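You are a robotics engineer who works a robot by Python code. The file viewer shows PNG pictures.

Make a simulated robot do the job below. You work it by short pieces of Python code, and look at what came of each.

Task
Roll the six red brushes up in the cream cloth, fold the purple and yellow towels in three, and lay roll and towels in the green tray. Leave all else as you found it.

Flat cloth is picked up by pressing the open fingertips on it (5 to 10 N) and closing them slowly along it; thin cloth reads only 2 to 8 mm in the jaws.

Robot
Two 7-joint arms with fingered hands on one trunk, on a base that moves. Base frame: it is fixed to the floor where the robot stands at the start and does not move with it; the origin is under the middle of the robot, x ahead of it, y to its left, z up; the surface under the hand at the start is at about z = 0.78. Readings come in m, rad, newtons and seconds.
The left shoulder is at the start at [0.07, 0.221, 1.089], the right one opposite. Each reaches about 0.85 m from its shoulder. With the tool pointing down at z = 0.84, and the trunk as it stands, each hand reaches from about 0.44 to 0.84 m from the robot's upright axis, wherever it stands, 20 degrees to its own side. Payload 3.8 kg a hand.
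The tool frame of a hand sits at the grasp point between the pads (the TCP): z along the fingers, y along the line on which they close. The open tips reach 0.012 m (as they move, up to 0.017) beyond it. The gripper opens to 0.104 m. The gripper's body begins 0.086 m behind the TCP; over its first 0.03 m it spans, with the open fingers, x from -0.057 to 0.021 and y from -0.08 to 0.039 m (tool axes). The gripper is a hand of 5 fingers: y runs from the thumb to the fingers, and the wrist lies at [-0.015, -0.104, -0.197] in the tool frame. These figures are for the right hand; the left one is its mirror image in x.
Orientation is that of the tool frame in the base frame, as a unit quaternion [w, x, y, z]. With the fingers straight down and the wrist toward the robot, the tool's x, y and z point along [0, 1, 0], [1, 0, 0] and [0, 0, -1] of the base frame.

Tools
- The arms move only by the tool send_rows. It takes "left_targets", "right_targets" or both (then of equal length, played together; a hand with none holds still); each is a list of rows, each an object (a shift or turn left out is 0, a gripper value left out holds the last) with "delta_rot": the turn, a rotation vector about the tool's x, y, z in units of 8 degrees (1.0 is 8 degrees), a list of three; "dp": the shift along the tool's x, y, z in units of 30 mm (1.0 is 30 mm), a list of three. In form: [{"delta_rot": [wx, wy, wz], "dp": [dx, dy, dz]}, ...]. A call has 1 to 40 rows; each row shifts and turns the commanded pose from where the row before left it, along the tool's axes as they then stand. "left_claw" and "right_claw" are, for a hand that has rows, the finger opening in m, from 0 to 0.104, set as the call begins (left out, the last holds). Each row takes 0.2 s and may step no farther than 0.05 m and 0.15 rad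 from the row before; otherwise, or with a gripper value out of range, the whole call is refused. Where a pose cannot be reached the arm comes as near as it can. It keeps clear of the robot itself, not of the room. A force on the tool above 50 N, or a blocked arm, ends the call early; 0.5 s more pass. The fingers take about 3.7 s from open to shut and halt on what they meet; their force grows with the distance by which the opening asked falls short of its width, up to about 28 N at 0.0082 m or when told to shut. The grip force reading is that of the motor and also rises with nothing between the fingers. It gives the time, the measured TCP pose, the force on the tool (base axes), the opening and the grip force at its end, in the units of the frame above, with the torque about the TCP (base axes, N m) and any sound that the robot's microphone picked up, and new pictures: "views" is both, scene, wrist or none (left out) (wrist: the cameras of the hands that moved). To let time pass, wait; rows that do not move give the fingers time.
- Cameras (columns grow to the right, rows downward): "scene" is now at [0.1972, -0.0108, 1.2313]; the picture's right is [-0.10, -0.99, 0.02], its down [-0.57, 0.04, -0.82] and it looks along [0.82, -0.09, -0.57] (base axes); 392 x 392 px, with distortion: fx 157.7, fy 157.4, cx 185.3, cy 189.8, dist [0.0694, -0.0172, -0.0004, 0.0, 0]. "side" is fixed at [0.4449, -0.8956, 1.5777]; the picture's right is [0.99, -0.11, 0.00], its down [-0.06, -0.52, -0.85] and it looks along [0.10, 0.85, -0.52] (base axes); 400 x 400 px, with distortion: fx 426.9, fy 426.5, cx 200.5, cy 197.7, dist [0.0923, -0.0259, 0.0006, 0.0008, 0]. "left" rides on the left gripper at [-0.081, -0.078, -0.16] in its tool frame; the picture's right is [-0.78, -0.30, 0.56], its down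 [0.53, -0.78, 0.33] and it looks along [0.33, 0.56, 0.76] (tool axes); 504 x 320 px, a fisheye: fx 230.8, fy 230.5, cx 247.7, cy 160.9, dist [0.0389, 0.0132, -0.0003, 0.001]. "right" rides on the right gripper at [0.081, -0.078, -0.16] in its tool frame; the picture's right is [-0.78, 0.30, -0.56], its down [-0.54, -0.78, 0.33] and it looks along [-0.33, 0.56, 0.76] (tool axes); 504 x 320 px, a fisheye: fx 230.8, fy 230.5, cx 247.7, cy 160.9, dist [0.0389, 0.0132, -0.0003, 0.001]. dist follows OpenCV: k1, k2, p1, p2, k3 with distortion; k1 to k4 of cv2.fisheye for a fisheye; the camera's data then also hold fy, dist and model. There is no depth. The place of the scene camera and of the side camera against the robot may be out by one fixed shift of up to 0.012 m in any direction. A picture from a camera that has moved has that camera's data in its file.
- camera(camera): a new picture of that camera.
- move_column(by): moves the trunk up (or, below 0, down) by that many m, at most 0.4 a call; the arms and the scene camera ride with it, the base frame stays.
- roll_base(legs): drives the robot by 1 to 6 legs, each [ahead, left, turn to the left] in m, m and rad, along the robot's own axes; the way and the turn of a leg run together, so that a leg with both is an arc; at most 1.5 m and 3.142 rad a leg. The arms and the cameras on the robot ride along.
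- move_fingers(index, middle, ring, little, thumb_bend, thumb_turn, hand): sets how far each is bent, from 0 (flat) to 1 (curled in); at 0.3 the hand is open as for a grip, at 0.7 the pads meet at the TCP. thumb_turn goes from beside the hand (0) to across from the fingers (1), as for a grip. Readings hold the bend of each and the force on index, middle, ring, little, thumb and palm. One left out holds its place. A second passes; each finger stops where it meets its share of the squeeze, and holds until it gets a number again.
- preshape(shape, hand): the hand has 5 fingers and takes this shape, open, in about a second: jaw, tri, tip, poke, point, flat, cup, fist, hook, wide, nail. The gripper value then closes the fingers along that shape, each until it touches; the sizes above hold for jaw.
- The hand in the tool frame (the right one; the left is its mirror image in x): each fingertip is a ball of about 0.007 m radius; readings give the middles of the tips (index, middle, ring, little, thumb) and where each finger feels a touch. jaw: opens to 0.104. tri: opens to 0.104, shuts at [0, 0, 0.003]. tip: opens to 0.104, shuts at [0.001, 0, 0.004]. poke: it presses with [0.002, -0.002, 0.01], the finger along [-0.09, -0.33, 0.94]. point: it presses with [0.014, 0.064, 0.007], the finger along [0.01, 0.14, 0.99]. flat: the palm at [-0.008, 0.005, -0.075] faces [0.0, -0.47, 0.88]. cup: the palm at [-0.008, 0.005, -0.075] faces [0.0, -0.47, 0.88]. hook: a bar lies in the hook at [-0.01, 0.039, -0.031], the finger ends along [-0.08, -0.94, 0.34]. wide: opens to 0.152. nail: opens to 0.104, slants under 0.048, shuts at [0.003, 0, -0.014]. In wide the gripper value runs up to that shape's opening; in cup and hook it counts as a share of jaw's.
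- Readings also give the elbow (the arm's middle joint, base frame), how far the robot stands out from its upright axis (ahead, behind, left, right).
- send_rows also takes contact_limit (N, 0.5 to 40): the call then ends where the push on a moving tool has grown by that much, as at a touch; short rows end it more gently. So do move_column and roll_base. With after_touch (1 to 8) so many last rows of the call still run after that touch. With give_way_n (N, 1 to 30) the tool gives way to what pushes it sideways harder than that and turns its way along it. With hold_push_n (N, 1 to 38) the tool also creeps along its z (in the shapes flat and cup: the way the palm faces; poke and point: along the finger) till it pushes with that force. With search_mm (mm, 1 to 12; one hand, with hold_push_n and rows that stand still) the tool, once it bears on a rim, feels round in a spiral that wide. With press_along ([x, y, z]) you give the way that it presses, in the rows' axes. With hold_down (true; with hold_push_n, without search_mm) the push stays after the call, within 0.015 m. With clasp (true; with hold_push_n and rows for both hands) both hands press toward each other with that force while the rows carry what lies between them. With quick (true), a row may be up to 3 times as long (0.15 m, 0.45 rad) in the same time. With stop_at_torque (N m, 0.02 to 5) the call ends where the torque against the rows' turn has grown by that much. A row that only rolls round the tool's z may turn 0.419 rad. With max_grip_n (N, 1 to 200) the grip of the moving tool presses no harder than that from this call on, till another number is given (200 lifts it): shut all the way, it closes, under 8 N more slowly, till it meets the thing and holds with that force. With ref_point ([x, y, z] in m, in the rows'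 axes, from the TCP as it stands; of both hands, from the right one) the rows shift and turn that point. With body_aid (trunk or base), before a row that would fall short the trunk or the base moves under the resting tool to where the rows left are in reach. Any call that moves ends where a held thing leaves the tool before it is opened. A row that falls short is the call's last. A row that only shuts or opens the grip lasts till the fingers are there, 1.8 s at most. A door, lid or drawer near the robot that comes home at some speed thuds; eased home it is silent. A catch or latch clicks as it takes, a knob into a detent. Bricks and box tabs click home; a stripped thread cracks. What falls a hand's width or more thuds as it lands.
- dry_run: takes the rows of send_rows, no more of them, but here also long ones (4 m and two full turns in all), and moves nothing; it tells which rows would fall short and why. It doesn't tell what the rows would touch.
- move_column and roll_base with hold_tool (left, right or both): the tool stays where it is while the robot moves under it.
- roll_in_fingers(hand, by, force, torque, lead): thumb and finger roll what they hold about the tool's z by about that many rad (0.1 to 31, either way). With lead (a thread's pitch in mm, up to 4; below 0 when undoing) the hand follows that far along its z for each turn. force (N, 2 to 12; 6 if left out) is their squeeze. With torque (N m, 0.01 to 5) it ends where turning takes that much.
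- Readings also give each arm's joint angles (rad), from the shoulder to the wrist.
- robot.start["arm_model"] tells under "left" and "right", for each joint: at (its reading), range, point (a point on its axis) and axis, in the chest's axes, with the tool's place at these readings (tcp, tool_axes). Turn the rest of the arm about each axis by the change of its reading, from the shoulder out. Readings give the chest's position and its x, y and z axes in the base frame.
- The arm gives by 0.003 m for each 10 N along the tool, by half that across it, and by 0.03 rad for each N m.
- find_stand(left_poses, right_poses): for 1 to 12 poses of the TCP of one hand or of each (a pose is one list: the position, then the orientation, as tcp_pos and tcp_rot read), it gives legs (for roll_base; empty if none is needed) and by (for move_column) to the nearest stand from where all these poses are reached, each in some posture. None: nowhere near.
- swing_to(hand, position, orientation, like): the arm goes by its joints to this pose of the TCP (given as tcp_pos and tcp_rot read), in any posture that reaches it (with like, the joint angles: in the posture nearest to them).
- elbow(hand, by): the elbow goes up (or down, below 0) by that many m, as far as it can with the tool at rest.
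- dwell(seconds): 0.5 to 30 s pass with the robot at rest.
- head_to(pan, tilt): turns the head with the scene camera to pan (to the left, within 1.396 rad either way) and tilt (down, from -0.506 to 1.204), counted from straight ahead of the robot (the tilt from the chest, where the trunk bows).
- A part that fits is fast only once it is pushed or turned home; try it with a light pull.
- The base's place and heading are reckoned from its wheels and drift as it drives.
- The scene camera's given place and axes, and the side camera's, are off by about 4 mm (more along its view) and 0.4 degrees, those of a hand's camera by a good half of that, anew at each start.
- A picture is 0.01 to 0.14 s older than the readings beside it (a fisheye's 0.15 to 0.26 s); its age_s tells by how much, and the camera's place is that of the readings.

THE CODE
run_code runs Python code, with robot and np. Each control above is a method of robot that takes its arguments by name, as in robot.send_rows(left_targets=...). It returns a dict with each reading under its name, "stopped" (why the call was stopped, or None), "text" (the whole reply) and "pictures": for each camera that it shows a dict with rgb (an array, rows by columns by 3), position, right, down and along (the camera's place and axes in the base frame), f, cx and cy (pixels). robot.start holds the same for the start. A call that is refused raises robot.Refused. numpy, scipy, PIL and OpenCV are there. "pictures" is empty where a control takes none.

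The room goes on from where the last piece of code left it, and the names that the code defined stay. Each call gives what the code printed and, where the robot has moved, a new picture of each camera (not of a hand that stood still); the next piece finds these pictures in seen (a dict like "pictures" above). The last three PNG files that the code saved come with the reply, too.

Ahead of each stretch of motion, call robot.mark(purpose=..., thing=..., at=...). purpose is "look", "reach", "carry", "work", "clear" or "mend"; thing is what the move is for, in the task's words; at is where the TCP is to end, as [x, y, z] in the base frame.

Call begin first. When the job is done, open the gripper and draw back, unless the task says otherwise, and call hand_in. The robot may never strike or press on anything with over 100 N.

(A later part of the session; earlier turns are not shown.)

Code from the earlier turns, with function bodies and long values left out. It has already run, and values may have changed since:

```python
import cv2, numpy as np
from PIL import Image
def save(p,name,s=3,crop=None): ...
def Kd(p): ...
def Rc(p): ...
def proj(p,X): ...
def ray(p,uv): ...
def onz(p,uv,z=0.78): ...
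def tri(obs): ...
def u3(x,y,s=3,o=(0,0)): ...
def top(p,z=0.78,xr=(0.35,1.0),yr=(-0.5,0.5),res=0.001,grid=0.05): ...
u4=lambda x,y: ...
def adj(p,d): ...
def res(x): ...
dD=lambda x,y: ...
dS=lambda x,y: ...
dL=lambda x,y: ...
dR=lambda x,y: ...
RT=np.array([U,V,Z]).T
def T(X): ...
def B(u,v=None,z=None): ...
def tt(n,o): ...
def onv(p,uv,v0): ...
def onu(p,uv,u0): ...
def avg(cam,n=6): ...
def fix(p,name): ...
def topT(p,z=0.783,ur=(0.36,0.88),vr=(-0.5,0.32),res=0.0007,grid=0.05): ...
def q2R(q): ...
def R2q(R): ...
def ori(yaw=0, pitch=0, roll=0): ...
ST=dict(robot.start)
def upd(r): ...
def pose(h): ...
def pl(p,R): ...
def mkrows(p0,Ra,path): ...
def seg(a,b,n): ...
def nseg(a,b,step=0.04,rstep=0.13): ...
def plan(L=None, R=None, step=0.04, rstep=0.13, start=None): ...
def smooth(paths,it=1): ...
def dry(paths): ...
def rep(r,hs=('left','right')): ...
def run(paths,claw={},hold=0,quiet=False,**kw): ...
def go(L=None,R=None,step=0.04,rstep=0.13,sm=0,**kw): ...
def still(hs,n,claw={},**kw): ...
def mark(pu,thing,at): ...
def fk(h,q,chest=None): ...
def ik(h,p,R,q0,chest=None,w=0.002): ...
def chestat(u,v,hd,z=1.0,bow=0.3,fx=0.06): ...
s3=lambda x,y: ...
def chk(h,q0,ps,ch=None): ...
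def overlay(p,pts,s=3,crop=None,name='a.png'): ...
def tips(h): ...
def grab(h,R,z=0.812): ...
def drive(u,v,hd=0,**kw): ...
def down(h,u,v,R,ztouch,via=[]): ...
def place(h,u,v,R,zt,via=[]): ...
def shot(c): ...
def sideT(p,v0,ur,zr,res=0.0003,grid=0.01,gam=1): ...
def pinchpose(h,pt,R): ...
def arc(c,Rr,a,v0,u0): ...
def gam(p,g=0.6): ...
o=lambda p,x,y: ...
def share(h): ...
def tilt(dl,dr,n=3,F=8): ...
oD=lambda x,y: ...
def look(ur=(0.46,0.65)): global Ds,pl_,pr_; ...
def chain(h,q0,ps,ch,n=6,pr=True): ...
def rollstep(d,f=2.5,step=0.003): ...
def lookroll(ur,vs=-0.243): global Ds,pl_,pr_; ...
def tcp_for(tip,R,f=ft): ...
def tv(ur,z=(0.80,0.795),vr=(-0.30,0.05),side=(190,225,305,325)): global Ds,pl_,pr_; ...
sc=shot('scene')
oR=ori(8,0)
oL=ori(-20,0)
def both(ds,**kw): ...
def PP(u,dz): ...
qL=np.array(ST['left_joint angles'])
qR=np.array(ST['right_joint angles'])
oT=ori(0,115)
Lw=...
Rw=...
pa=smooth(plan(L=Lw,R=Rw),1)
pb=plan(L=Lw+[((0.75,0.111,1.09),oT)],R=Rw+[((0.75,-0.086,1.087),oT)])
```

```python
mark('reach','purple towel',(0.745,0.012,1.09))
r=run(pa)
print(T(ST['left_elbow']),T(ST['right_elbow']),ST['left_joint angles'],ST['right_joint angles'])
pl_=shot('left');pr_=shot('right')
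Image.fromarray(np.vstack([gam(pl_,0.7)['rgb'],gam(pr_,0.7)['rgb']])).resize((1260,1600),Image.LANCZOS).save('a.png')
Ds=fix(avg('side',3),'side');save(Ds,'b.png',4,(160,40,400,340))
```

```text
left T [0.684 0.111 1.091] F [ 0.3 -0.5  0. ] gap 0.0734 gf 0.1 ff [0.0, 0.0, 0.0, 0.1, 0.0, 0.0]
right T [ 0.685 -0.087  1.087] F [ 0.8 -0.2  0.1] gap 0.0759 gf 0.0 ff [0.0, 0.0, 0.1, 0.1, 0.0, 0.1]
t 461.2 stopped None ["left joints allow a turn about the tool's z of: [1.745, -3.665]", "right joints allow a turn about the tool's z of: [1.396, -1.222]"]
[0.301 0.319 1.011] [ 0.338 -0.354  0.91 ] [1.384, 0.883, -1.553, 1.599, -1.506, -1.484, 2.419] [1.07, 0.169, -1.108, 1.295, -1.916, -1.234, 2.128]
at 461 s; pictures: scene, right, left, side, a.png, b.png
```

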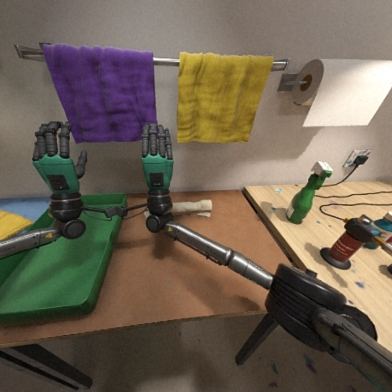

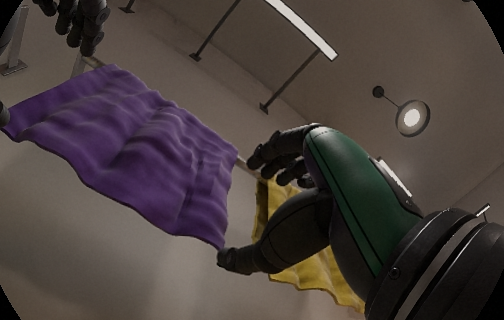

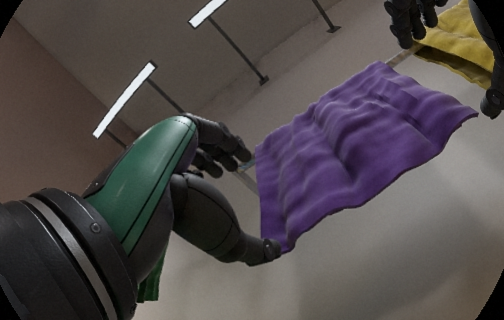

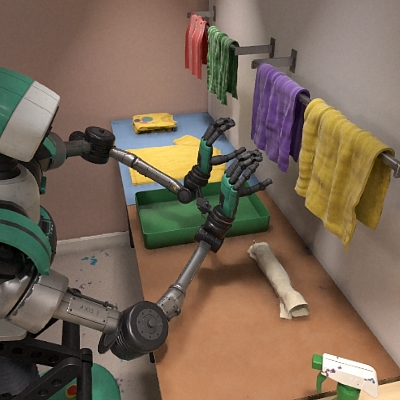

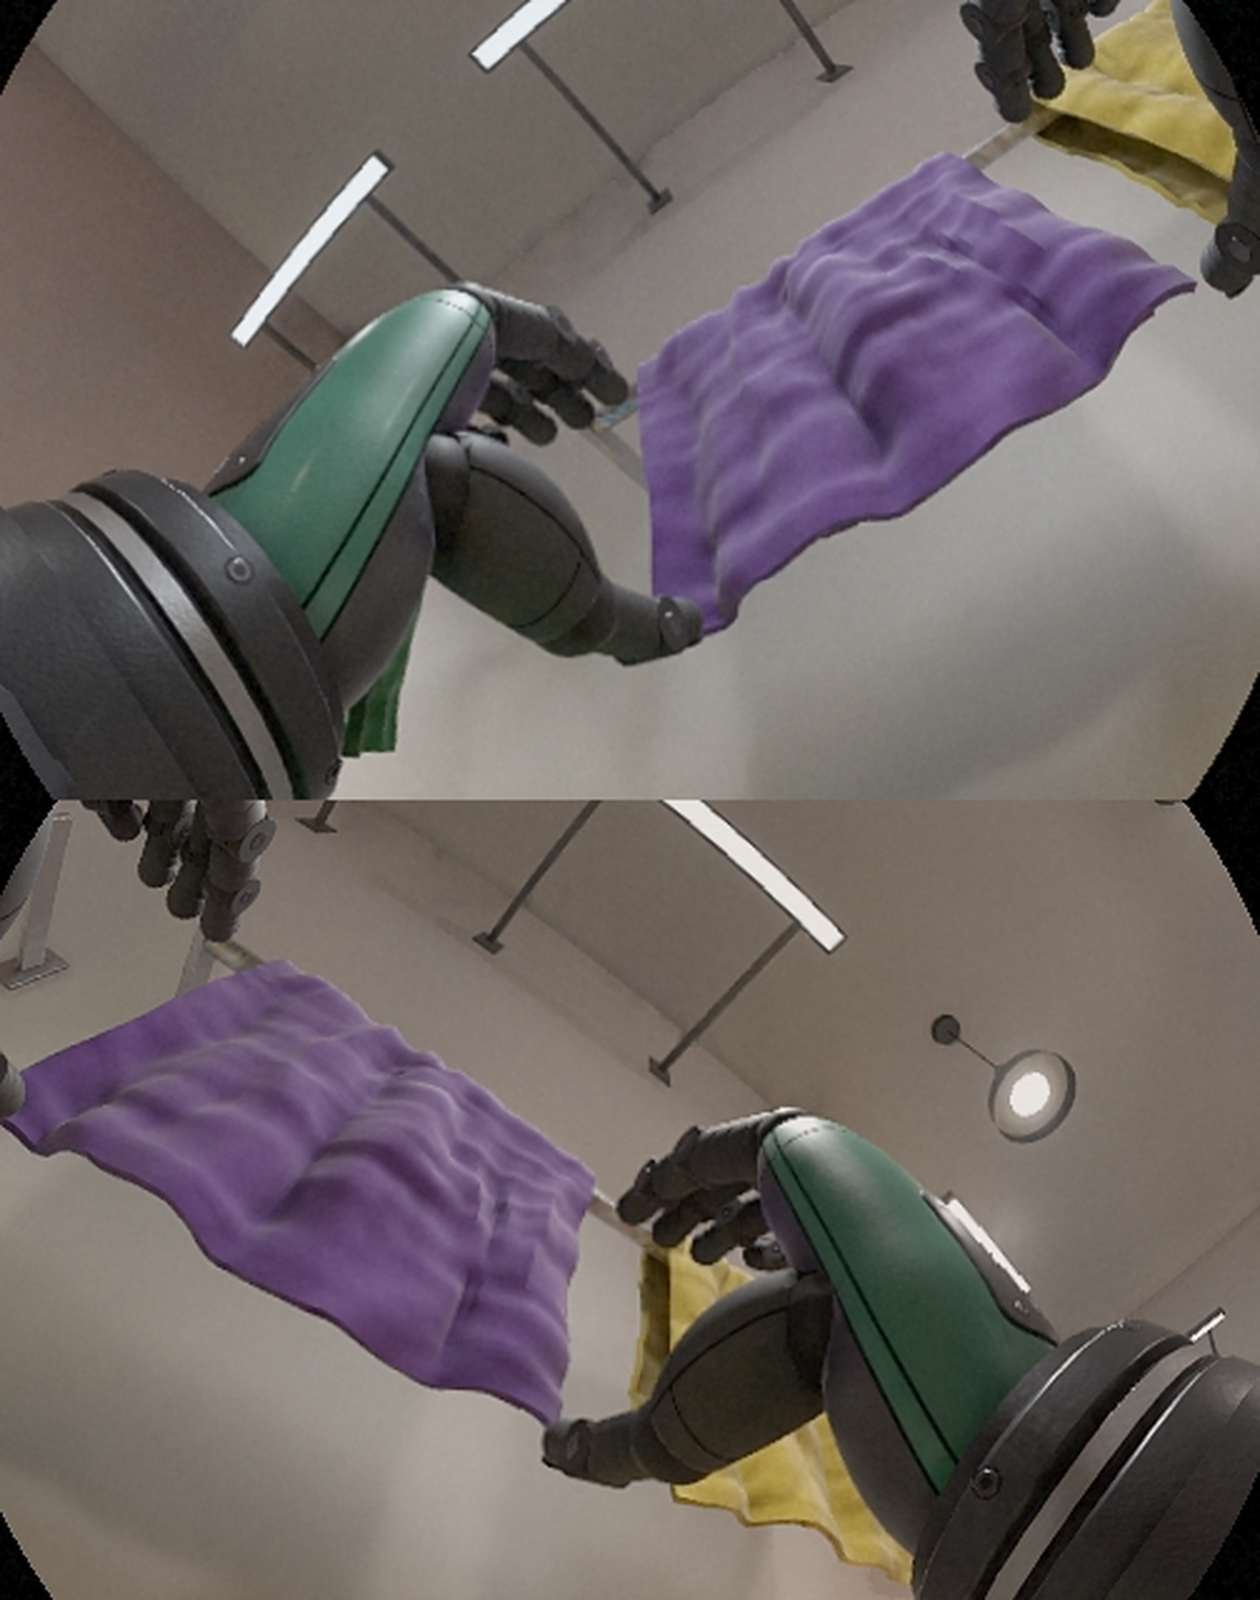

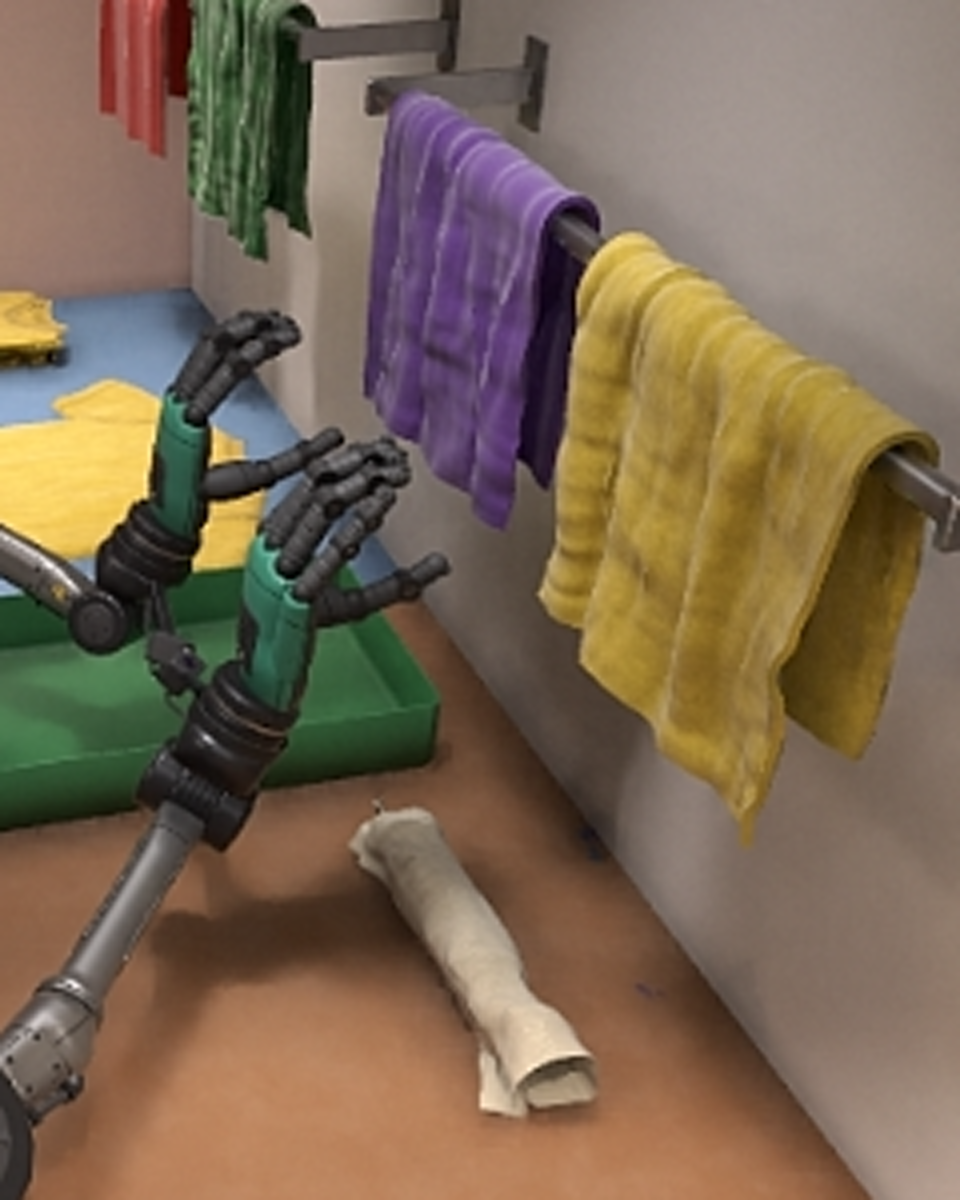

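```python
def ray(p,uv):
    P=np.array(p['position']);Q=onz(p,uv,P[2]-0.1) 
    return P,Q
def frontT(p,u0,vr,zr,res=0.0004,grid=0.01):
    vs=np.arange(vr[1],vr[0],-res);zs=np.arange(zr[1],zr[0],-res)
    Zg,Vg=np.meshgrid(zs,vs,indexing='ij')
    X=np.c_[np.full(Vg.size,u0),Vg.ravel(),Zg.ravel()]@RT.T
    u=proj(p,X).astype(np.float32)
    im=np.ascontiguousarray(cv2.remap(p['rgb'],u[:,0].reshape(Vg.shape),u[:,1].reshape(Vg.shape),cv2.INTER_CUBIC));ov=im.copy()
    xs=np.arange(np.ceil(vr[0]/grid-1e-6)*grid,vr[1],grid);zz=np.arange(np.ceil(zr[0]/grid-1e-6)*grid,zr[1],grid)
    for x in xs: c=int(round((vr[1]-x)/res));cv2.line(ov,(c,0),(c,im.shape[0]),(0,255,255),1)
    for z in zz: c=int(round((zr[1]-z)/res));cv2.line(ov,(0,c),(im.shape[1],c),(0,255,255),1)
    im=cv2.addWeighted(ov,.25,im,.75,0)
    for x in xs[::2]: cv2.putText(im,'%.2f'%x,(int(round((vr[1]-x)/res))+1,12),0,0.38,(255,255,255),1)
    for z in zz: cv2.putText(im,'%.2f'%z,(0,int(round((zr[1]-z)/res))-2),0,0.38,(255,255,255),1)
    return im
Image.fromarray(np.vstack([frontT(gam(x,0.7),0.745,(-0.14,0.17),(1.04,1.12),0.0003) for x in (pl_,pr_,sc,Ds)])).save('a.png')
```

```text
at 461 s; pictures: a.png
```

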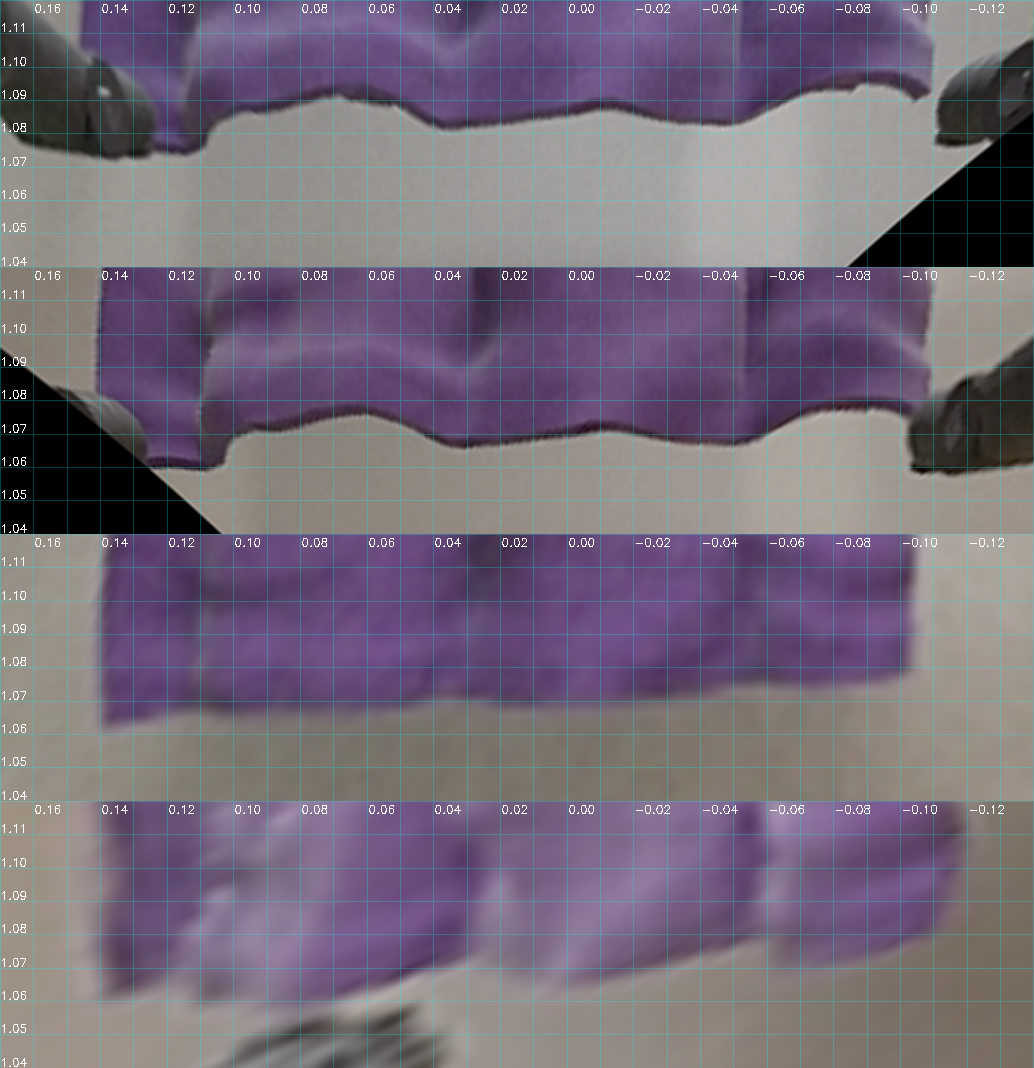

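```python
def ray(p,uv):
    K,d=Kd(p);x=np.array([[uv]],float)
    if p['model']=='fisheye':
        m=(np.array(uv,float)-K[:2,2])/np.diag(K)[:2];thd=np.hypot(*m);th=thd
        for _ in range(20): th=thd/(1+d[0]*th**2+d[1]*th**4+d[2]*th**6+d[3]*th**8)
        c=np.r_[m/max(thd,1e-9)*np.sin(th),np.cos(th)]
    else:
        m=cv2.undistortPointsIter(x,K,np.array(d,float),None,None,(3,100,1e-9))[0,0];c=np.r_[m,1]
    v=Rc(p).T@c;return v/np.linalg.norm(v)
pl_=shot('left');pr_=shot('right');s2=shot('scene')
print(proj(pl_,pl_['position']+0.3*ray(pl_,(400,100))),proj(Ds,Ds['position']+0.3*ray(Ds,(300,100))))
def withtips(p,s=3,g=0.7):
    im=cv2.resize(gam(p,g)['rgb'],None,fx=s,fy=s,interpolation=cv2.INTER_CUBIC)
    for h in('left','right'):
        for X in tips(h):
            u=proj(p,X)[0];rr=0.007/np.linalg.norm(X-p['position'])*Kd(p)[0][0,0]
            cv2.circle(im,(int((u[0]+.5)*s),int((u[1]+.5)*s)),int(rr*s),(0,255,0) if h=='left' else (255,255,0),1)
    return im
Image.fromarray(np.vstack([withtips(pl_,2.5),withtips(pr_,2.5)])).save('a.png')
Image.fromarray(np.hstack([withtips(Ds,6)[100*6:210*6,190*6:310*6],withtips(s2,6)[90*6:200*6,20*6:190*6]])).save('b.png')
print(T(pl_['position']),T(pr_['position']))
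```

```text
[[399.988 100.019]] [[299.989 100.01 ]]
[0.572 0.03  0.953] [ 0.574 -0.007  0.948]
at 461 s; pictures: a.png, b.png
```

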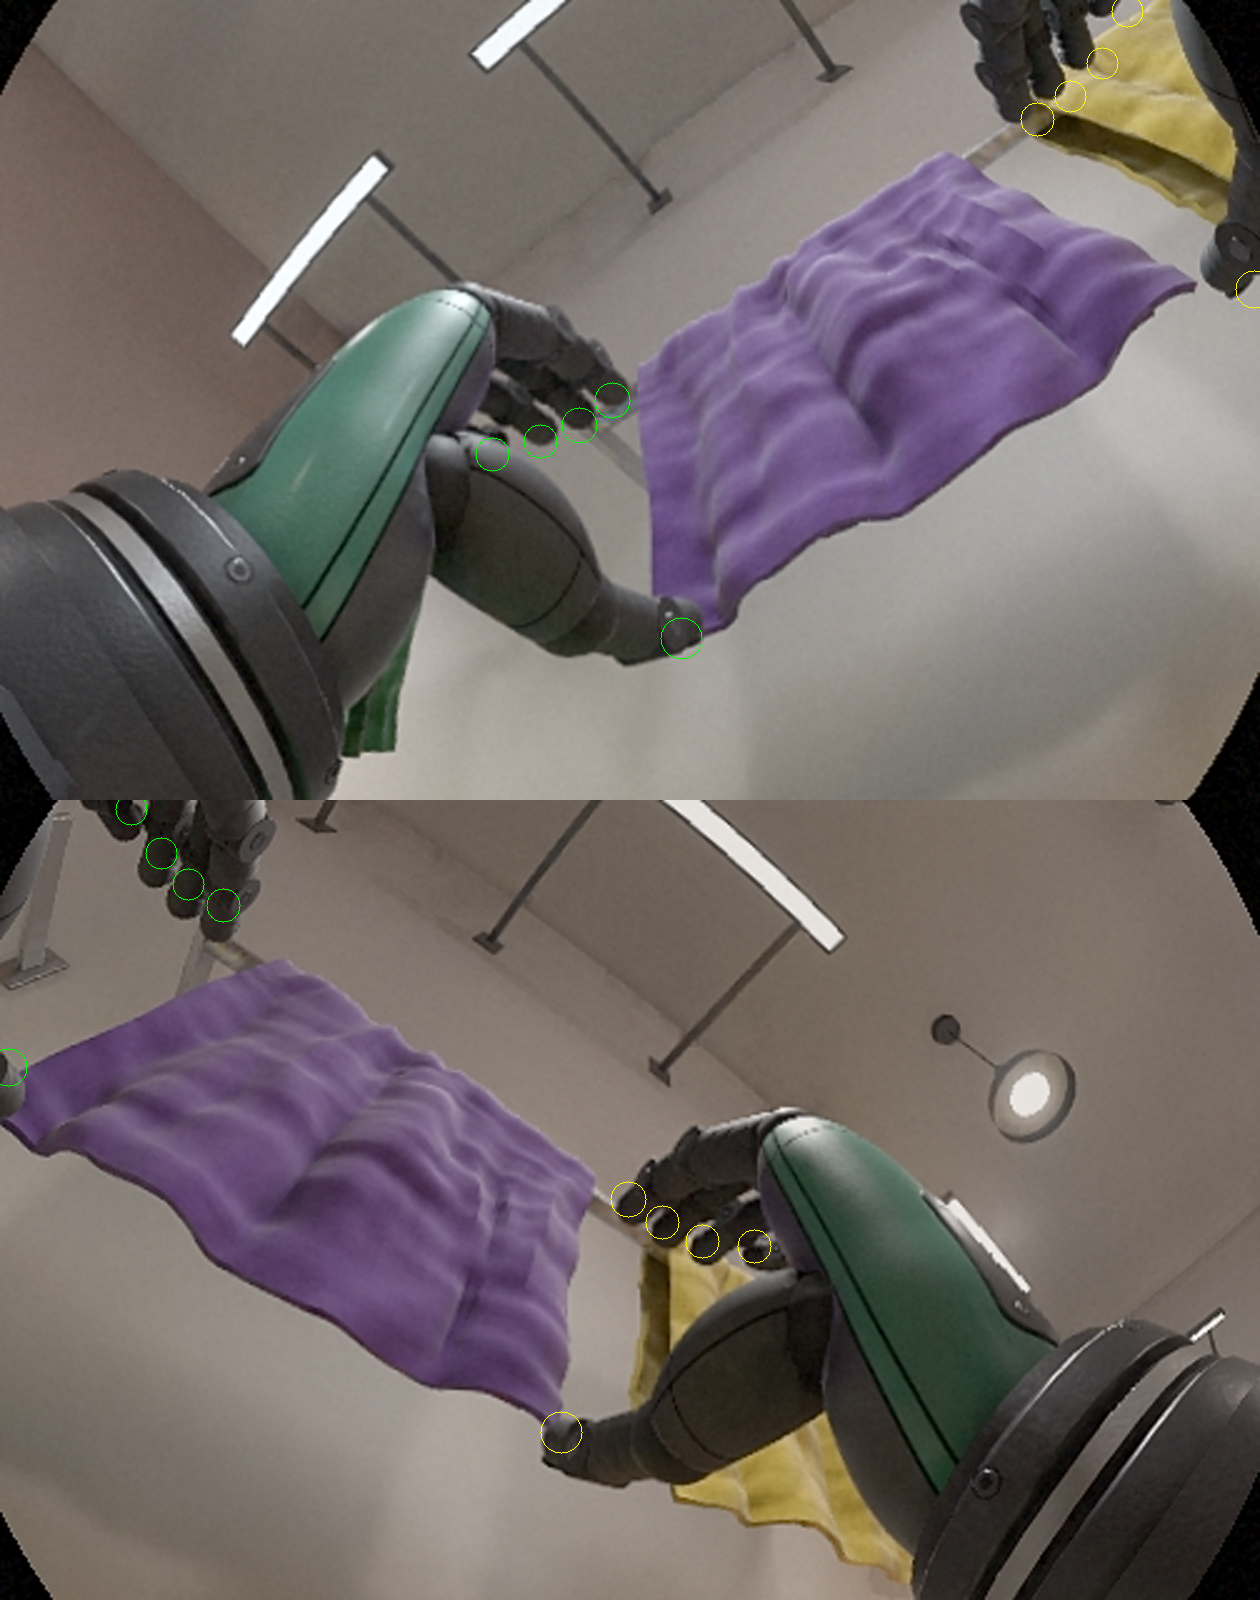

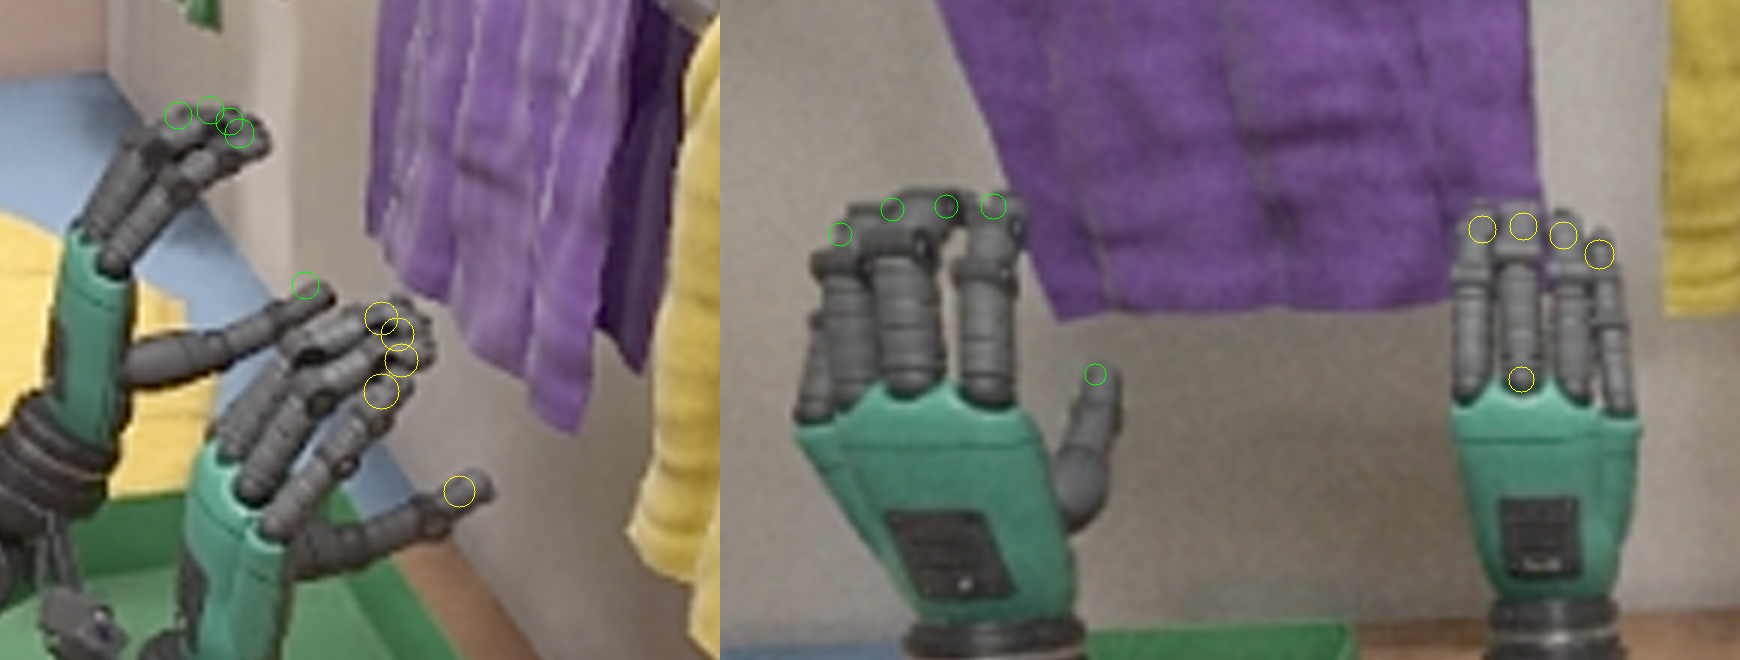

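```python
r=go(L=[((0.750,0.121,1.087),oT,0.018)],R=[((0.744,-0.082,1.094),oT,0.018)],claw={'left':0.062,'right':0.062},quiet=True)
r=still(['left','right'],4,claw={'left':0.0,'right':0.0},max_grip_n=10)
def cams(name='a.png',s=2.0,g=0.7):
    global pl_,pr_
    pl_=shot('left');pr_=shot('right')
    Image.fromarray(np.vstack([gam(pl_,g)['rgb'],gam(pr_,g)['rgb']])).resize((int(504*s),int(640*s)),Image.LANCZOS).save(name)
cams();Ds=fix(avg('side',3),'side');save(Ds,'b.png',7,(200,80,330,220))
```

```text
left T [0.75  0.121 1.087] F [ 0.6 -0.5  0.1] gap 0.0 gf 9.9 ff [0.0, 0.1, 0.0, 0.0, 0.1, 0.1]
right T [ 0.744 -0.082  1.094] F [ 0.7 -0.3  0.2] gap 0.0 gf 10.2 ff [0.0, 0.0, 0.0, 0.0, 0.0, 0.0]
t 466.3 stopped None ["left joints allow a turn about the tool's z of: [1.92, -0.873]", "right joints allow a turn about the tool's z of: [1.047, -1.222]"]
at 466 s; pictures: scene, right, left, side, a.png, b.png
```

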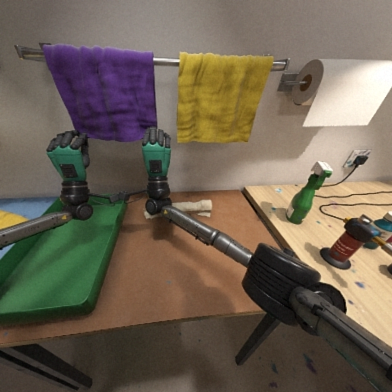

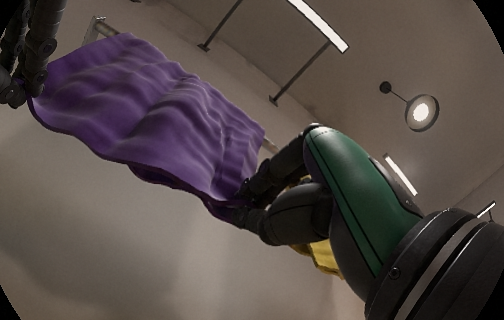

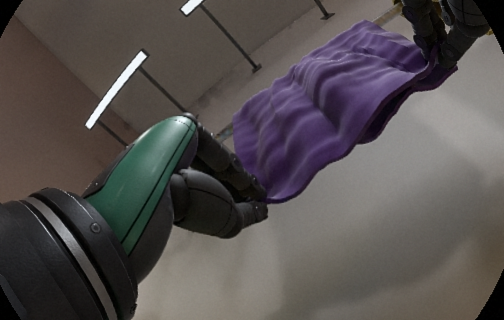

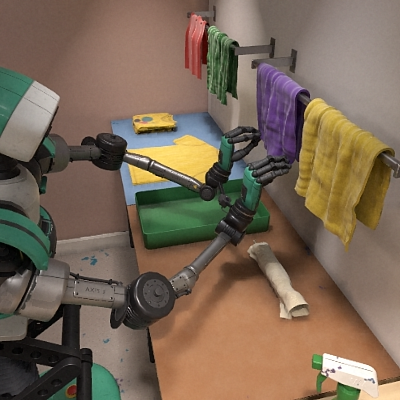

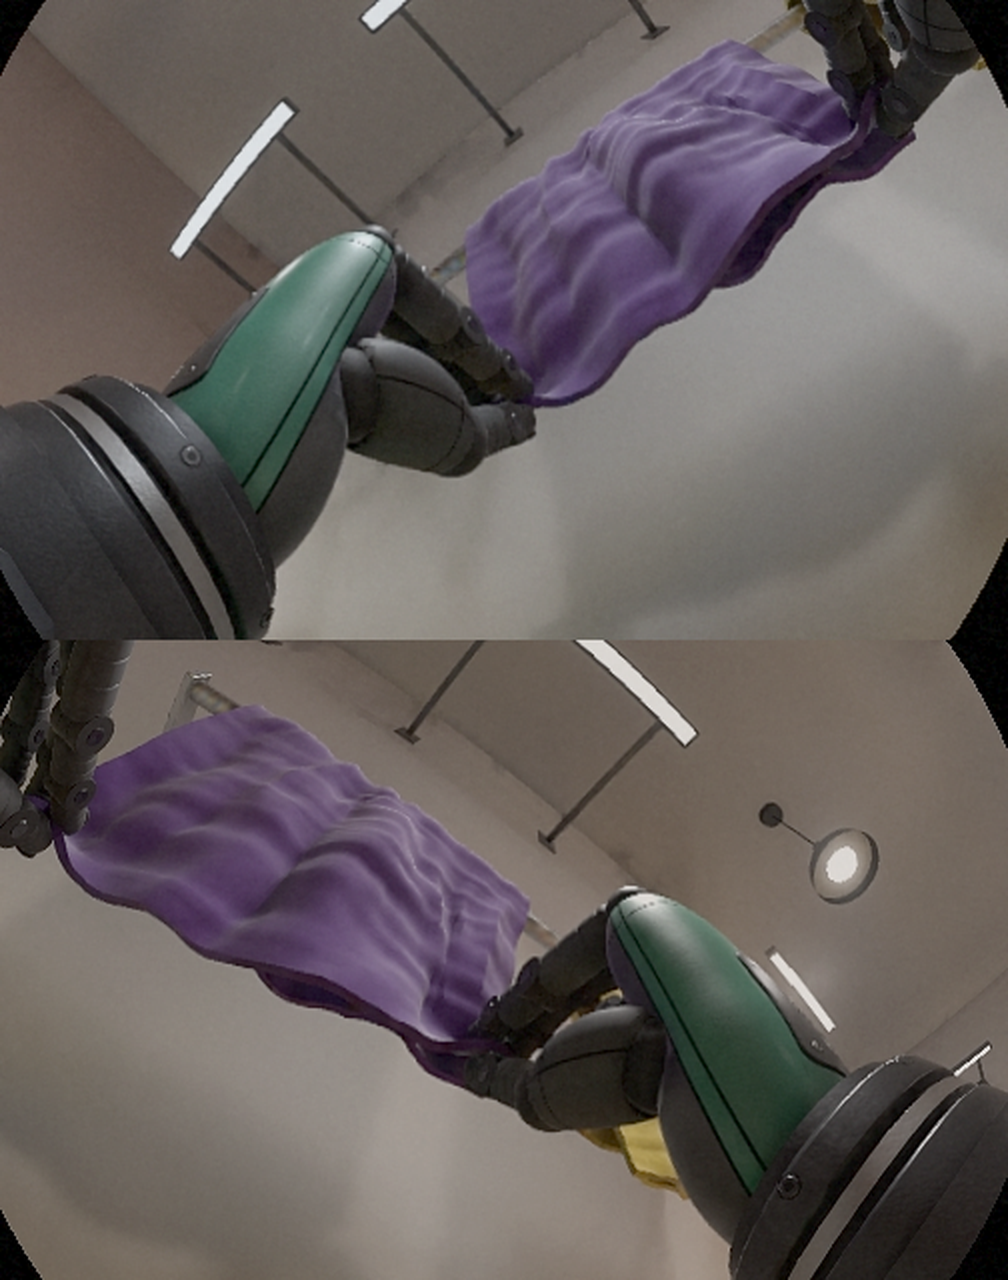

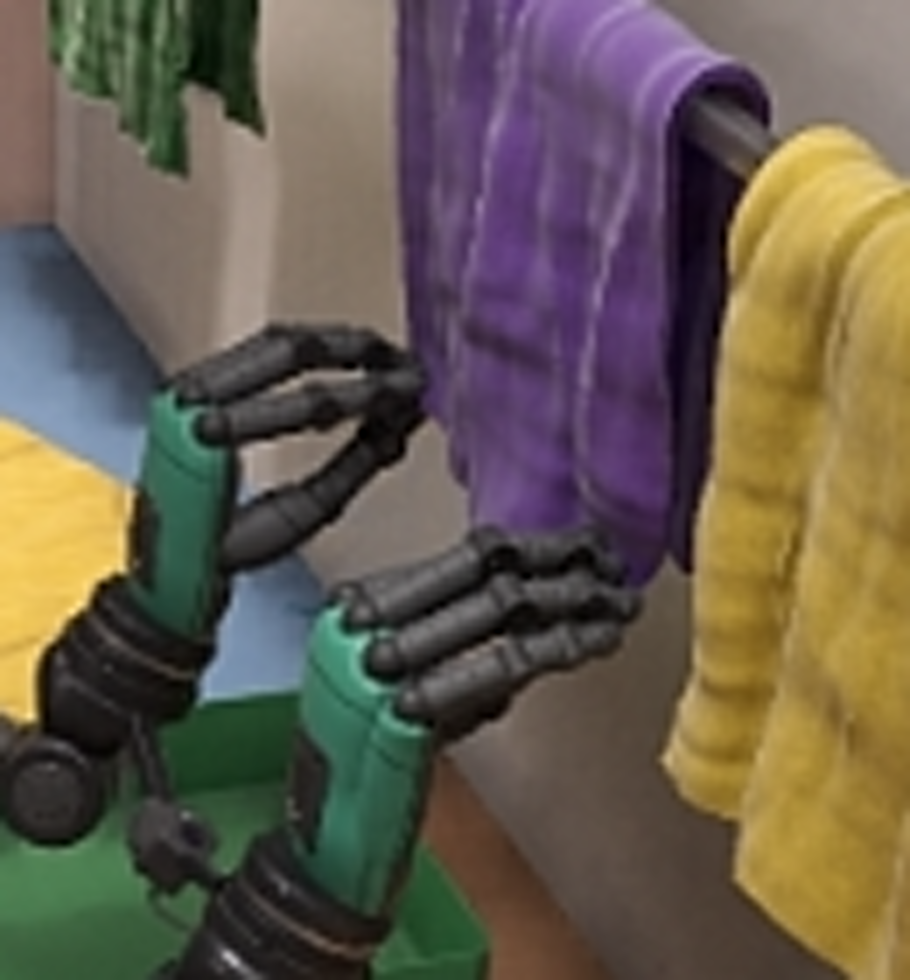

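```python
mark('carry','purple towel',(0.34,-0.03,1.27))
def two(ws,vl,vr,dz=0.0,yaw=(0,0)):
    L=[((w[0],vl,w[1]),ori(yaw[0],w[2]))+tuple(w[3:]) for w in ws];R=[((w[0],vr,w[1]+dz),ori(yaw[1],w[2]))+tuple(w[3:]) for w in ws];return dict(L=L,R=R)
pa=smooth(plan(**two([(0.73,1.092,114,0.012),(0.675,1.115,108,0.025),(0.625,1.18,97,0.03),(0.605,1.27,85,0.03)],0.121,-0.082)),1)
t=dry(pa);print(len(pa['left']),t[:200])
if t.startswith('every'):
    r=run(pa)
    print(T(ST['left_elbow']),T(ST['right_elbow']))
cams();Ds=fix(avg('side',3),'side');save(Ds,'b.png',5,(130,10,340,220))
```

```text
12 every row is in reach
left fingertips at the last pose, as now bent (base frame): [[0.59, 0.191, 1.271], [0.589, 0.207, 1.27], [0.581, 0.223, 1.269], [0.567, 0.237, 1.273], [0.588, 0.197, 1.258]]
righ
left T [0.605 0.121 1.27 ] F [ 0.7 -0.7 -0.1] gap 0.0 gf 9.9 ff [0.0, 0.0, 0.1, 0.1, 0.0, 0.1]
right T [ 0.606 -0.082  1.27 ] F [ 0.8 -0.6  0.2] gap 0.0 gf 10.0 ff [0.1, 0.0, 0.0, 0.0, 0.0, 0.0]
t 469.3 stopped None ["left joints allow a turn about the tool's z of: [0.698, -1.745]", "right joints allow a turn about the tool's z of: [1.571, -4.887]"]
[0.205 0.388 1.101] [ 0.38  -0.356  0.981]
at 469 s; pictures: scene, right, left, side, a.png, b.png
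```

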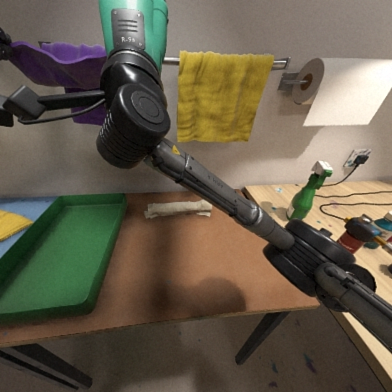

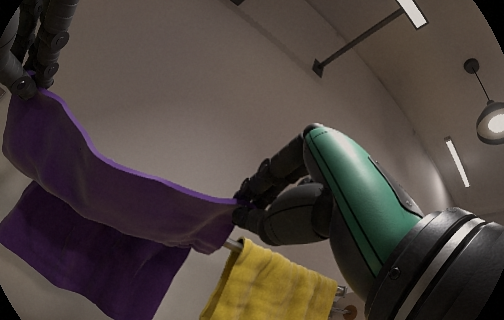

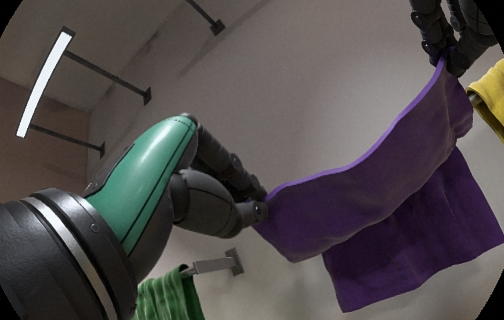

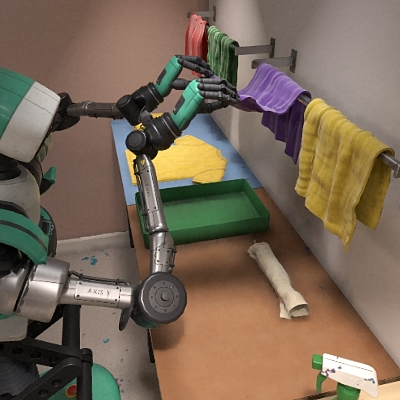

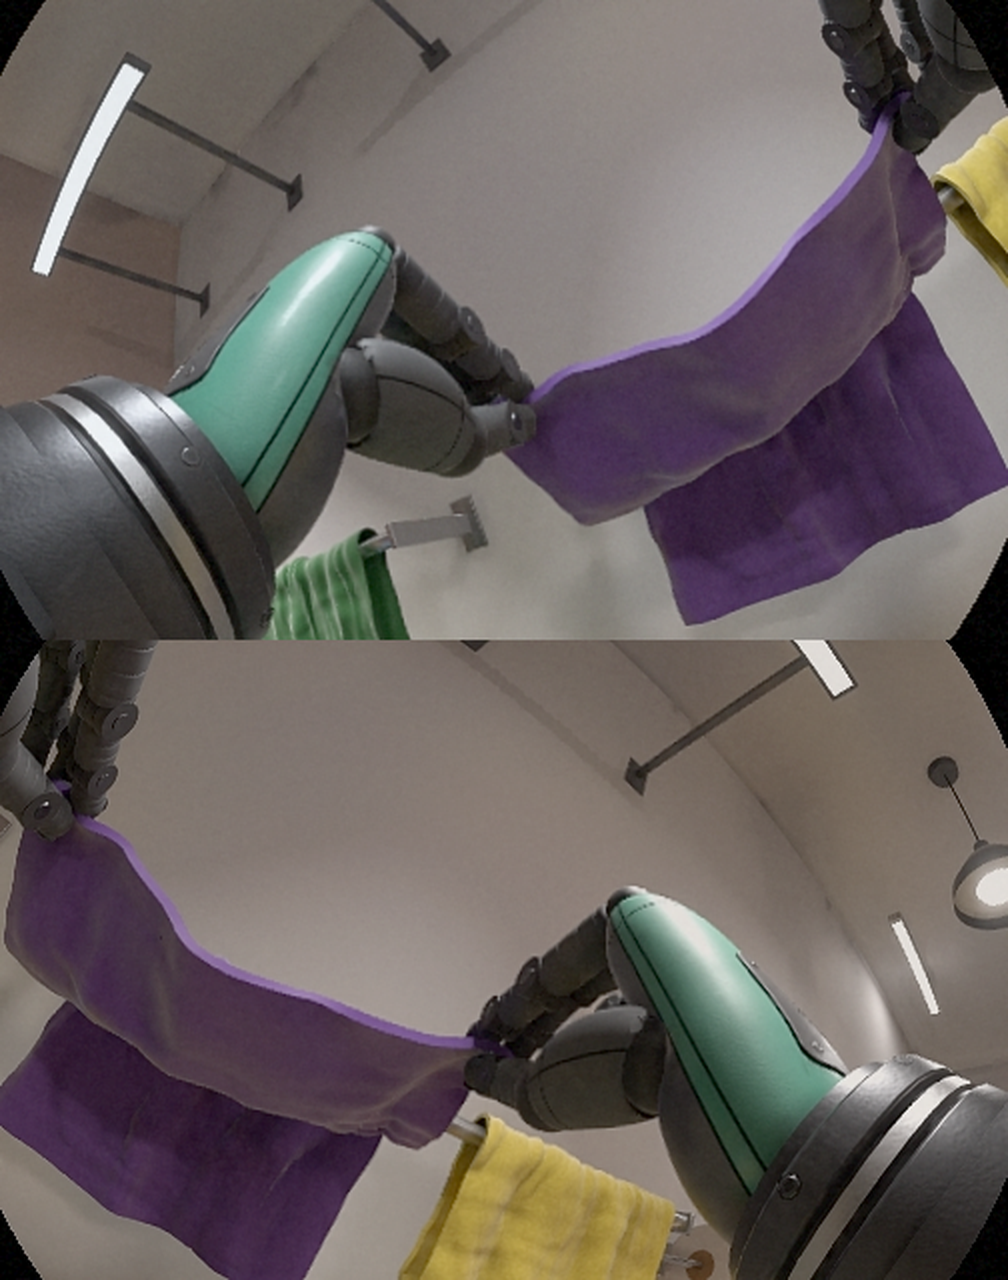

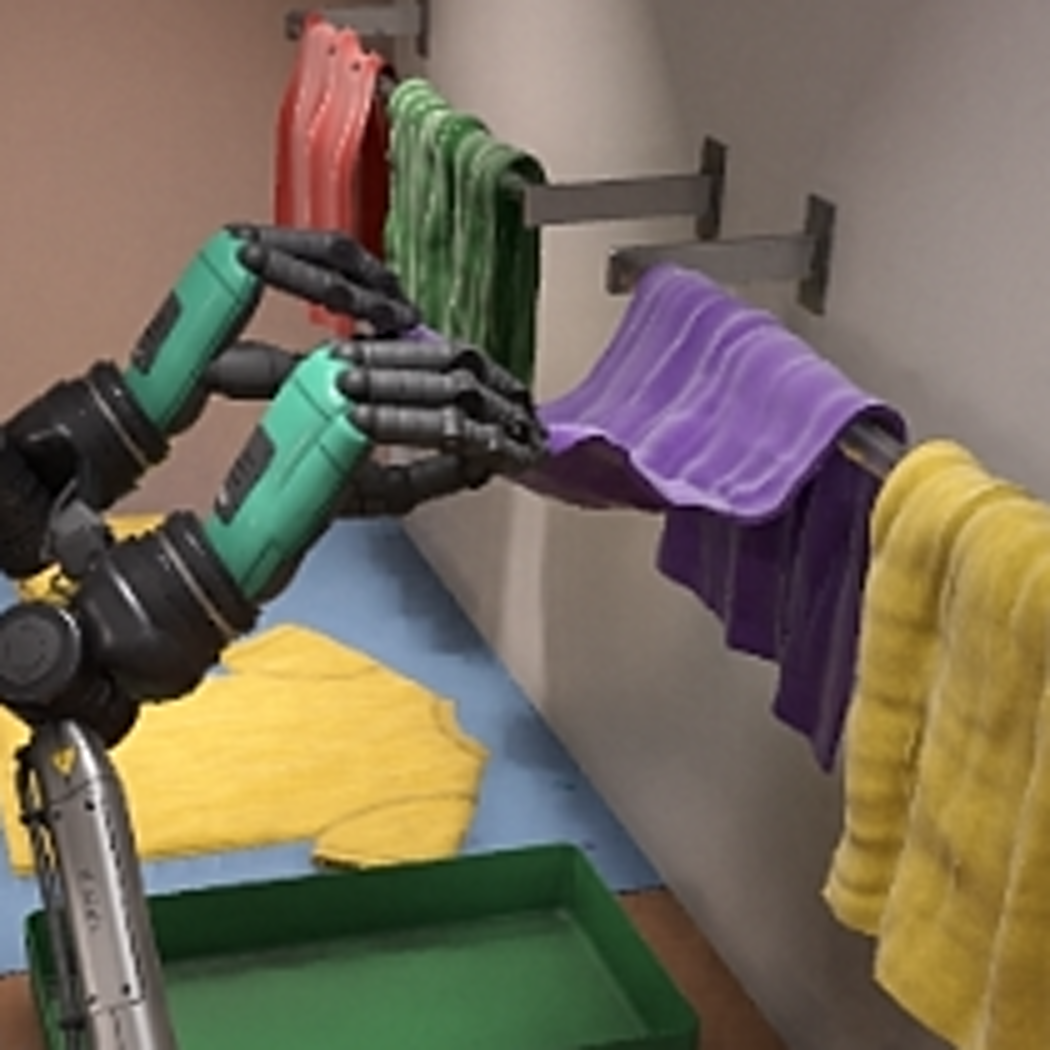

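```python
r=drive(-0.22,-0.16,0)
cams();Ds=fix(avg('side',3),'side');save(Ds,'b.png',3.5,(0,10,340,340))
print(T(pose('left')[0]),T(pose('right')[0]))
```

```text
left T [0.356 0.07  1.27 ] F [ 1.  -0.4 -0.2] gap 0.0 gf 10.0 ff [0.0, 0.0, 0.0, 0.0, 0.0, 0.0]
right T [ 0.355 -0.132  1.269] F [ 1.  -0.3 -0.1] gap 0.0 gf 9.9 ff [0.1, 0.0, 0.0, 0.1, 0.0, 0.0]
t 471.9 stopped None []
base [-0.21  -0.159  0.   ] -0.08073178135162802
[0.356 0.07  1.27 ] [ 0.355 -0.132  1.269]
at 474 s; pictures: scene, right, left, side, a.png, b.png
```

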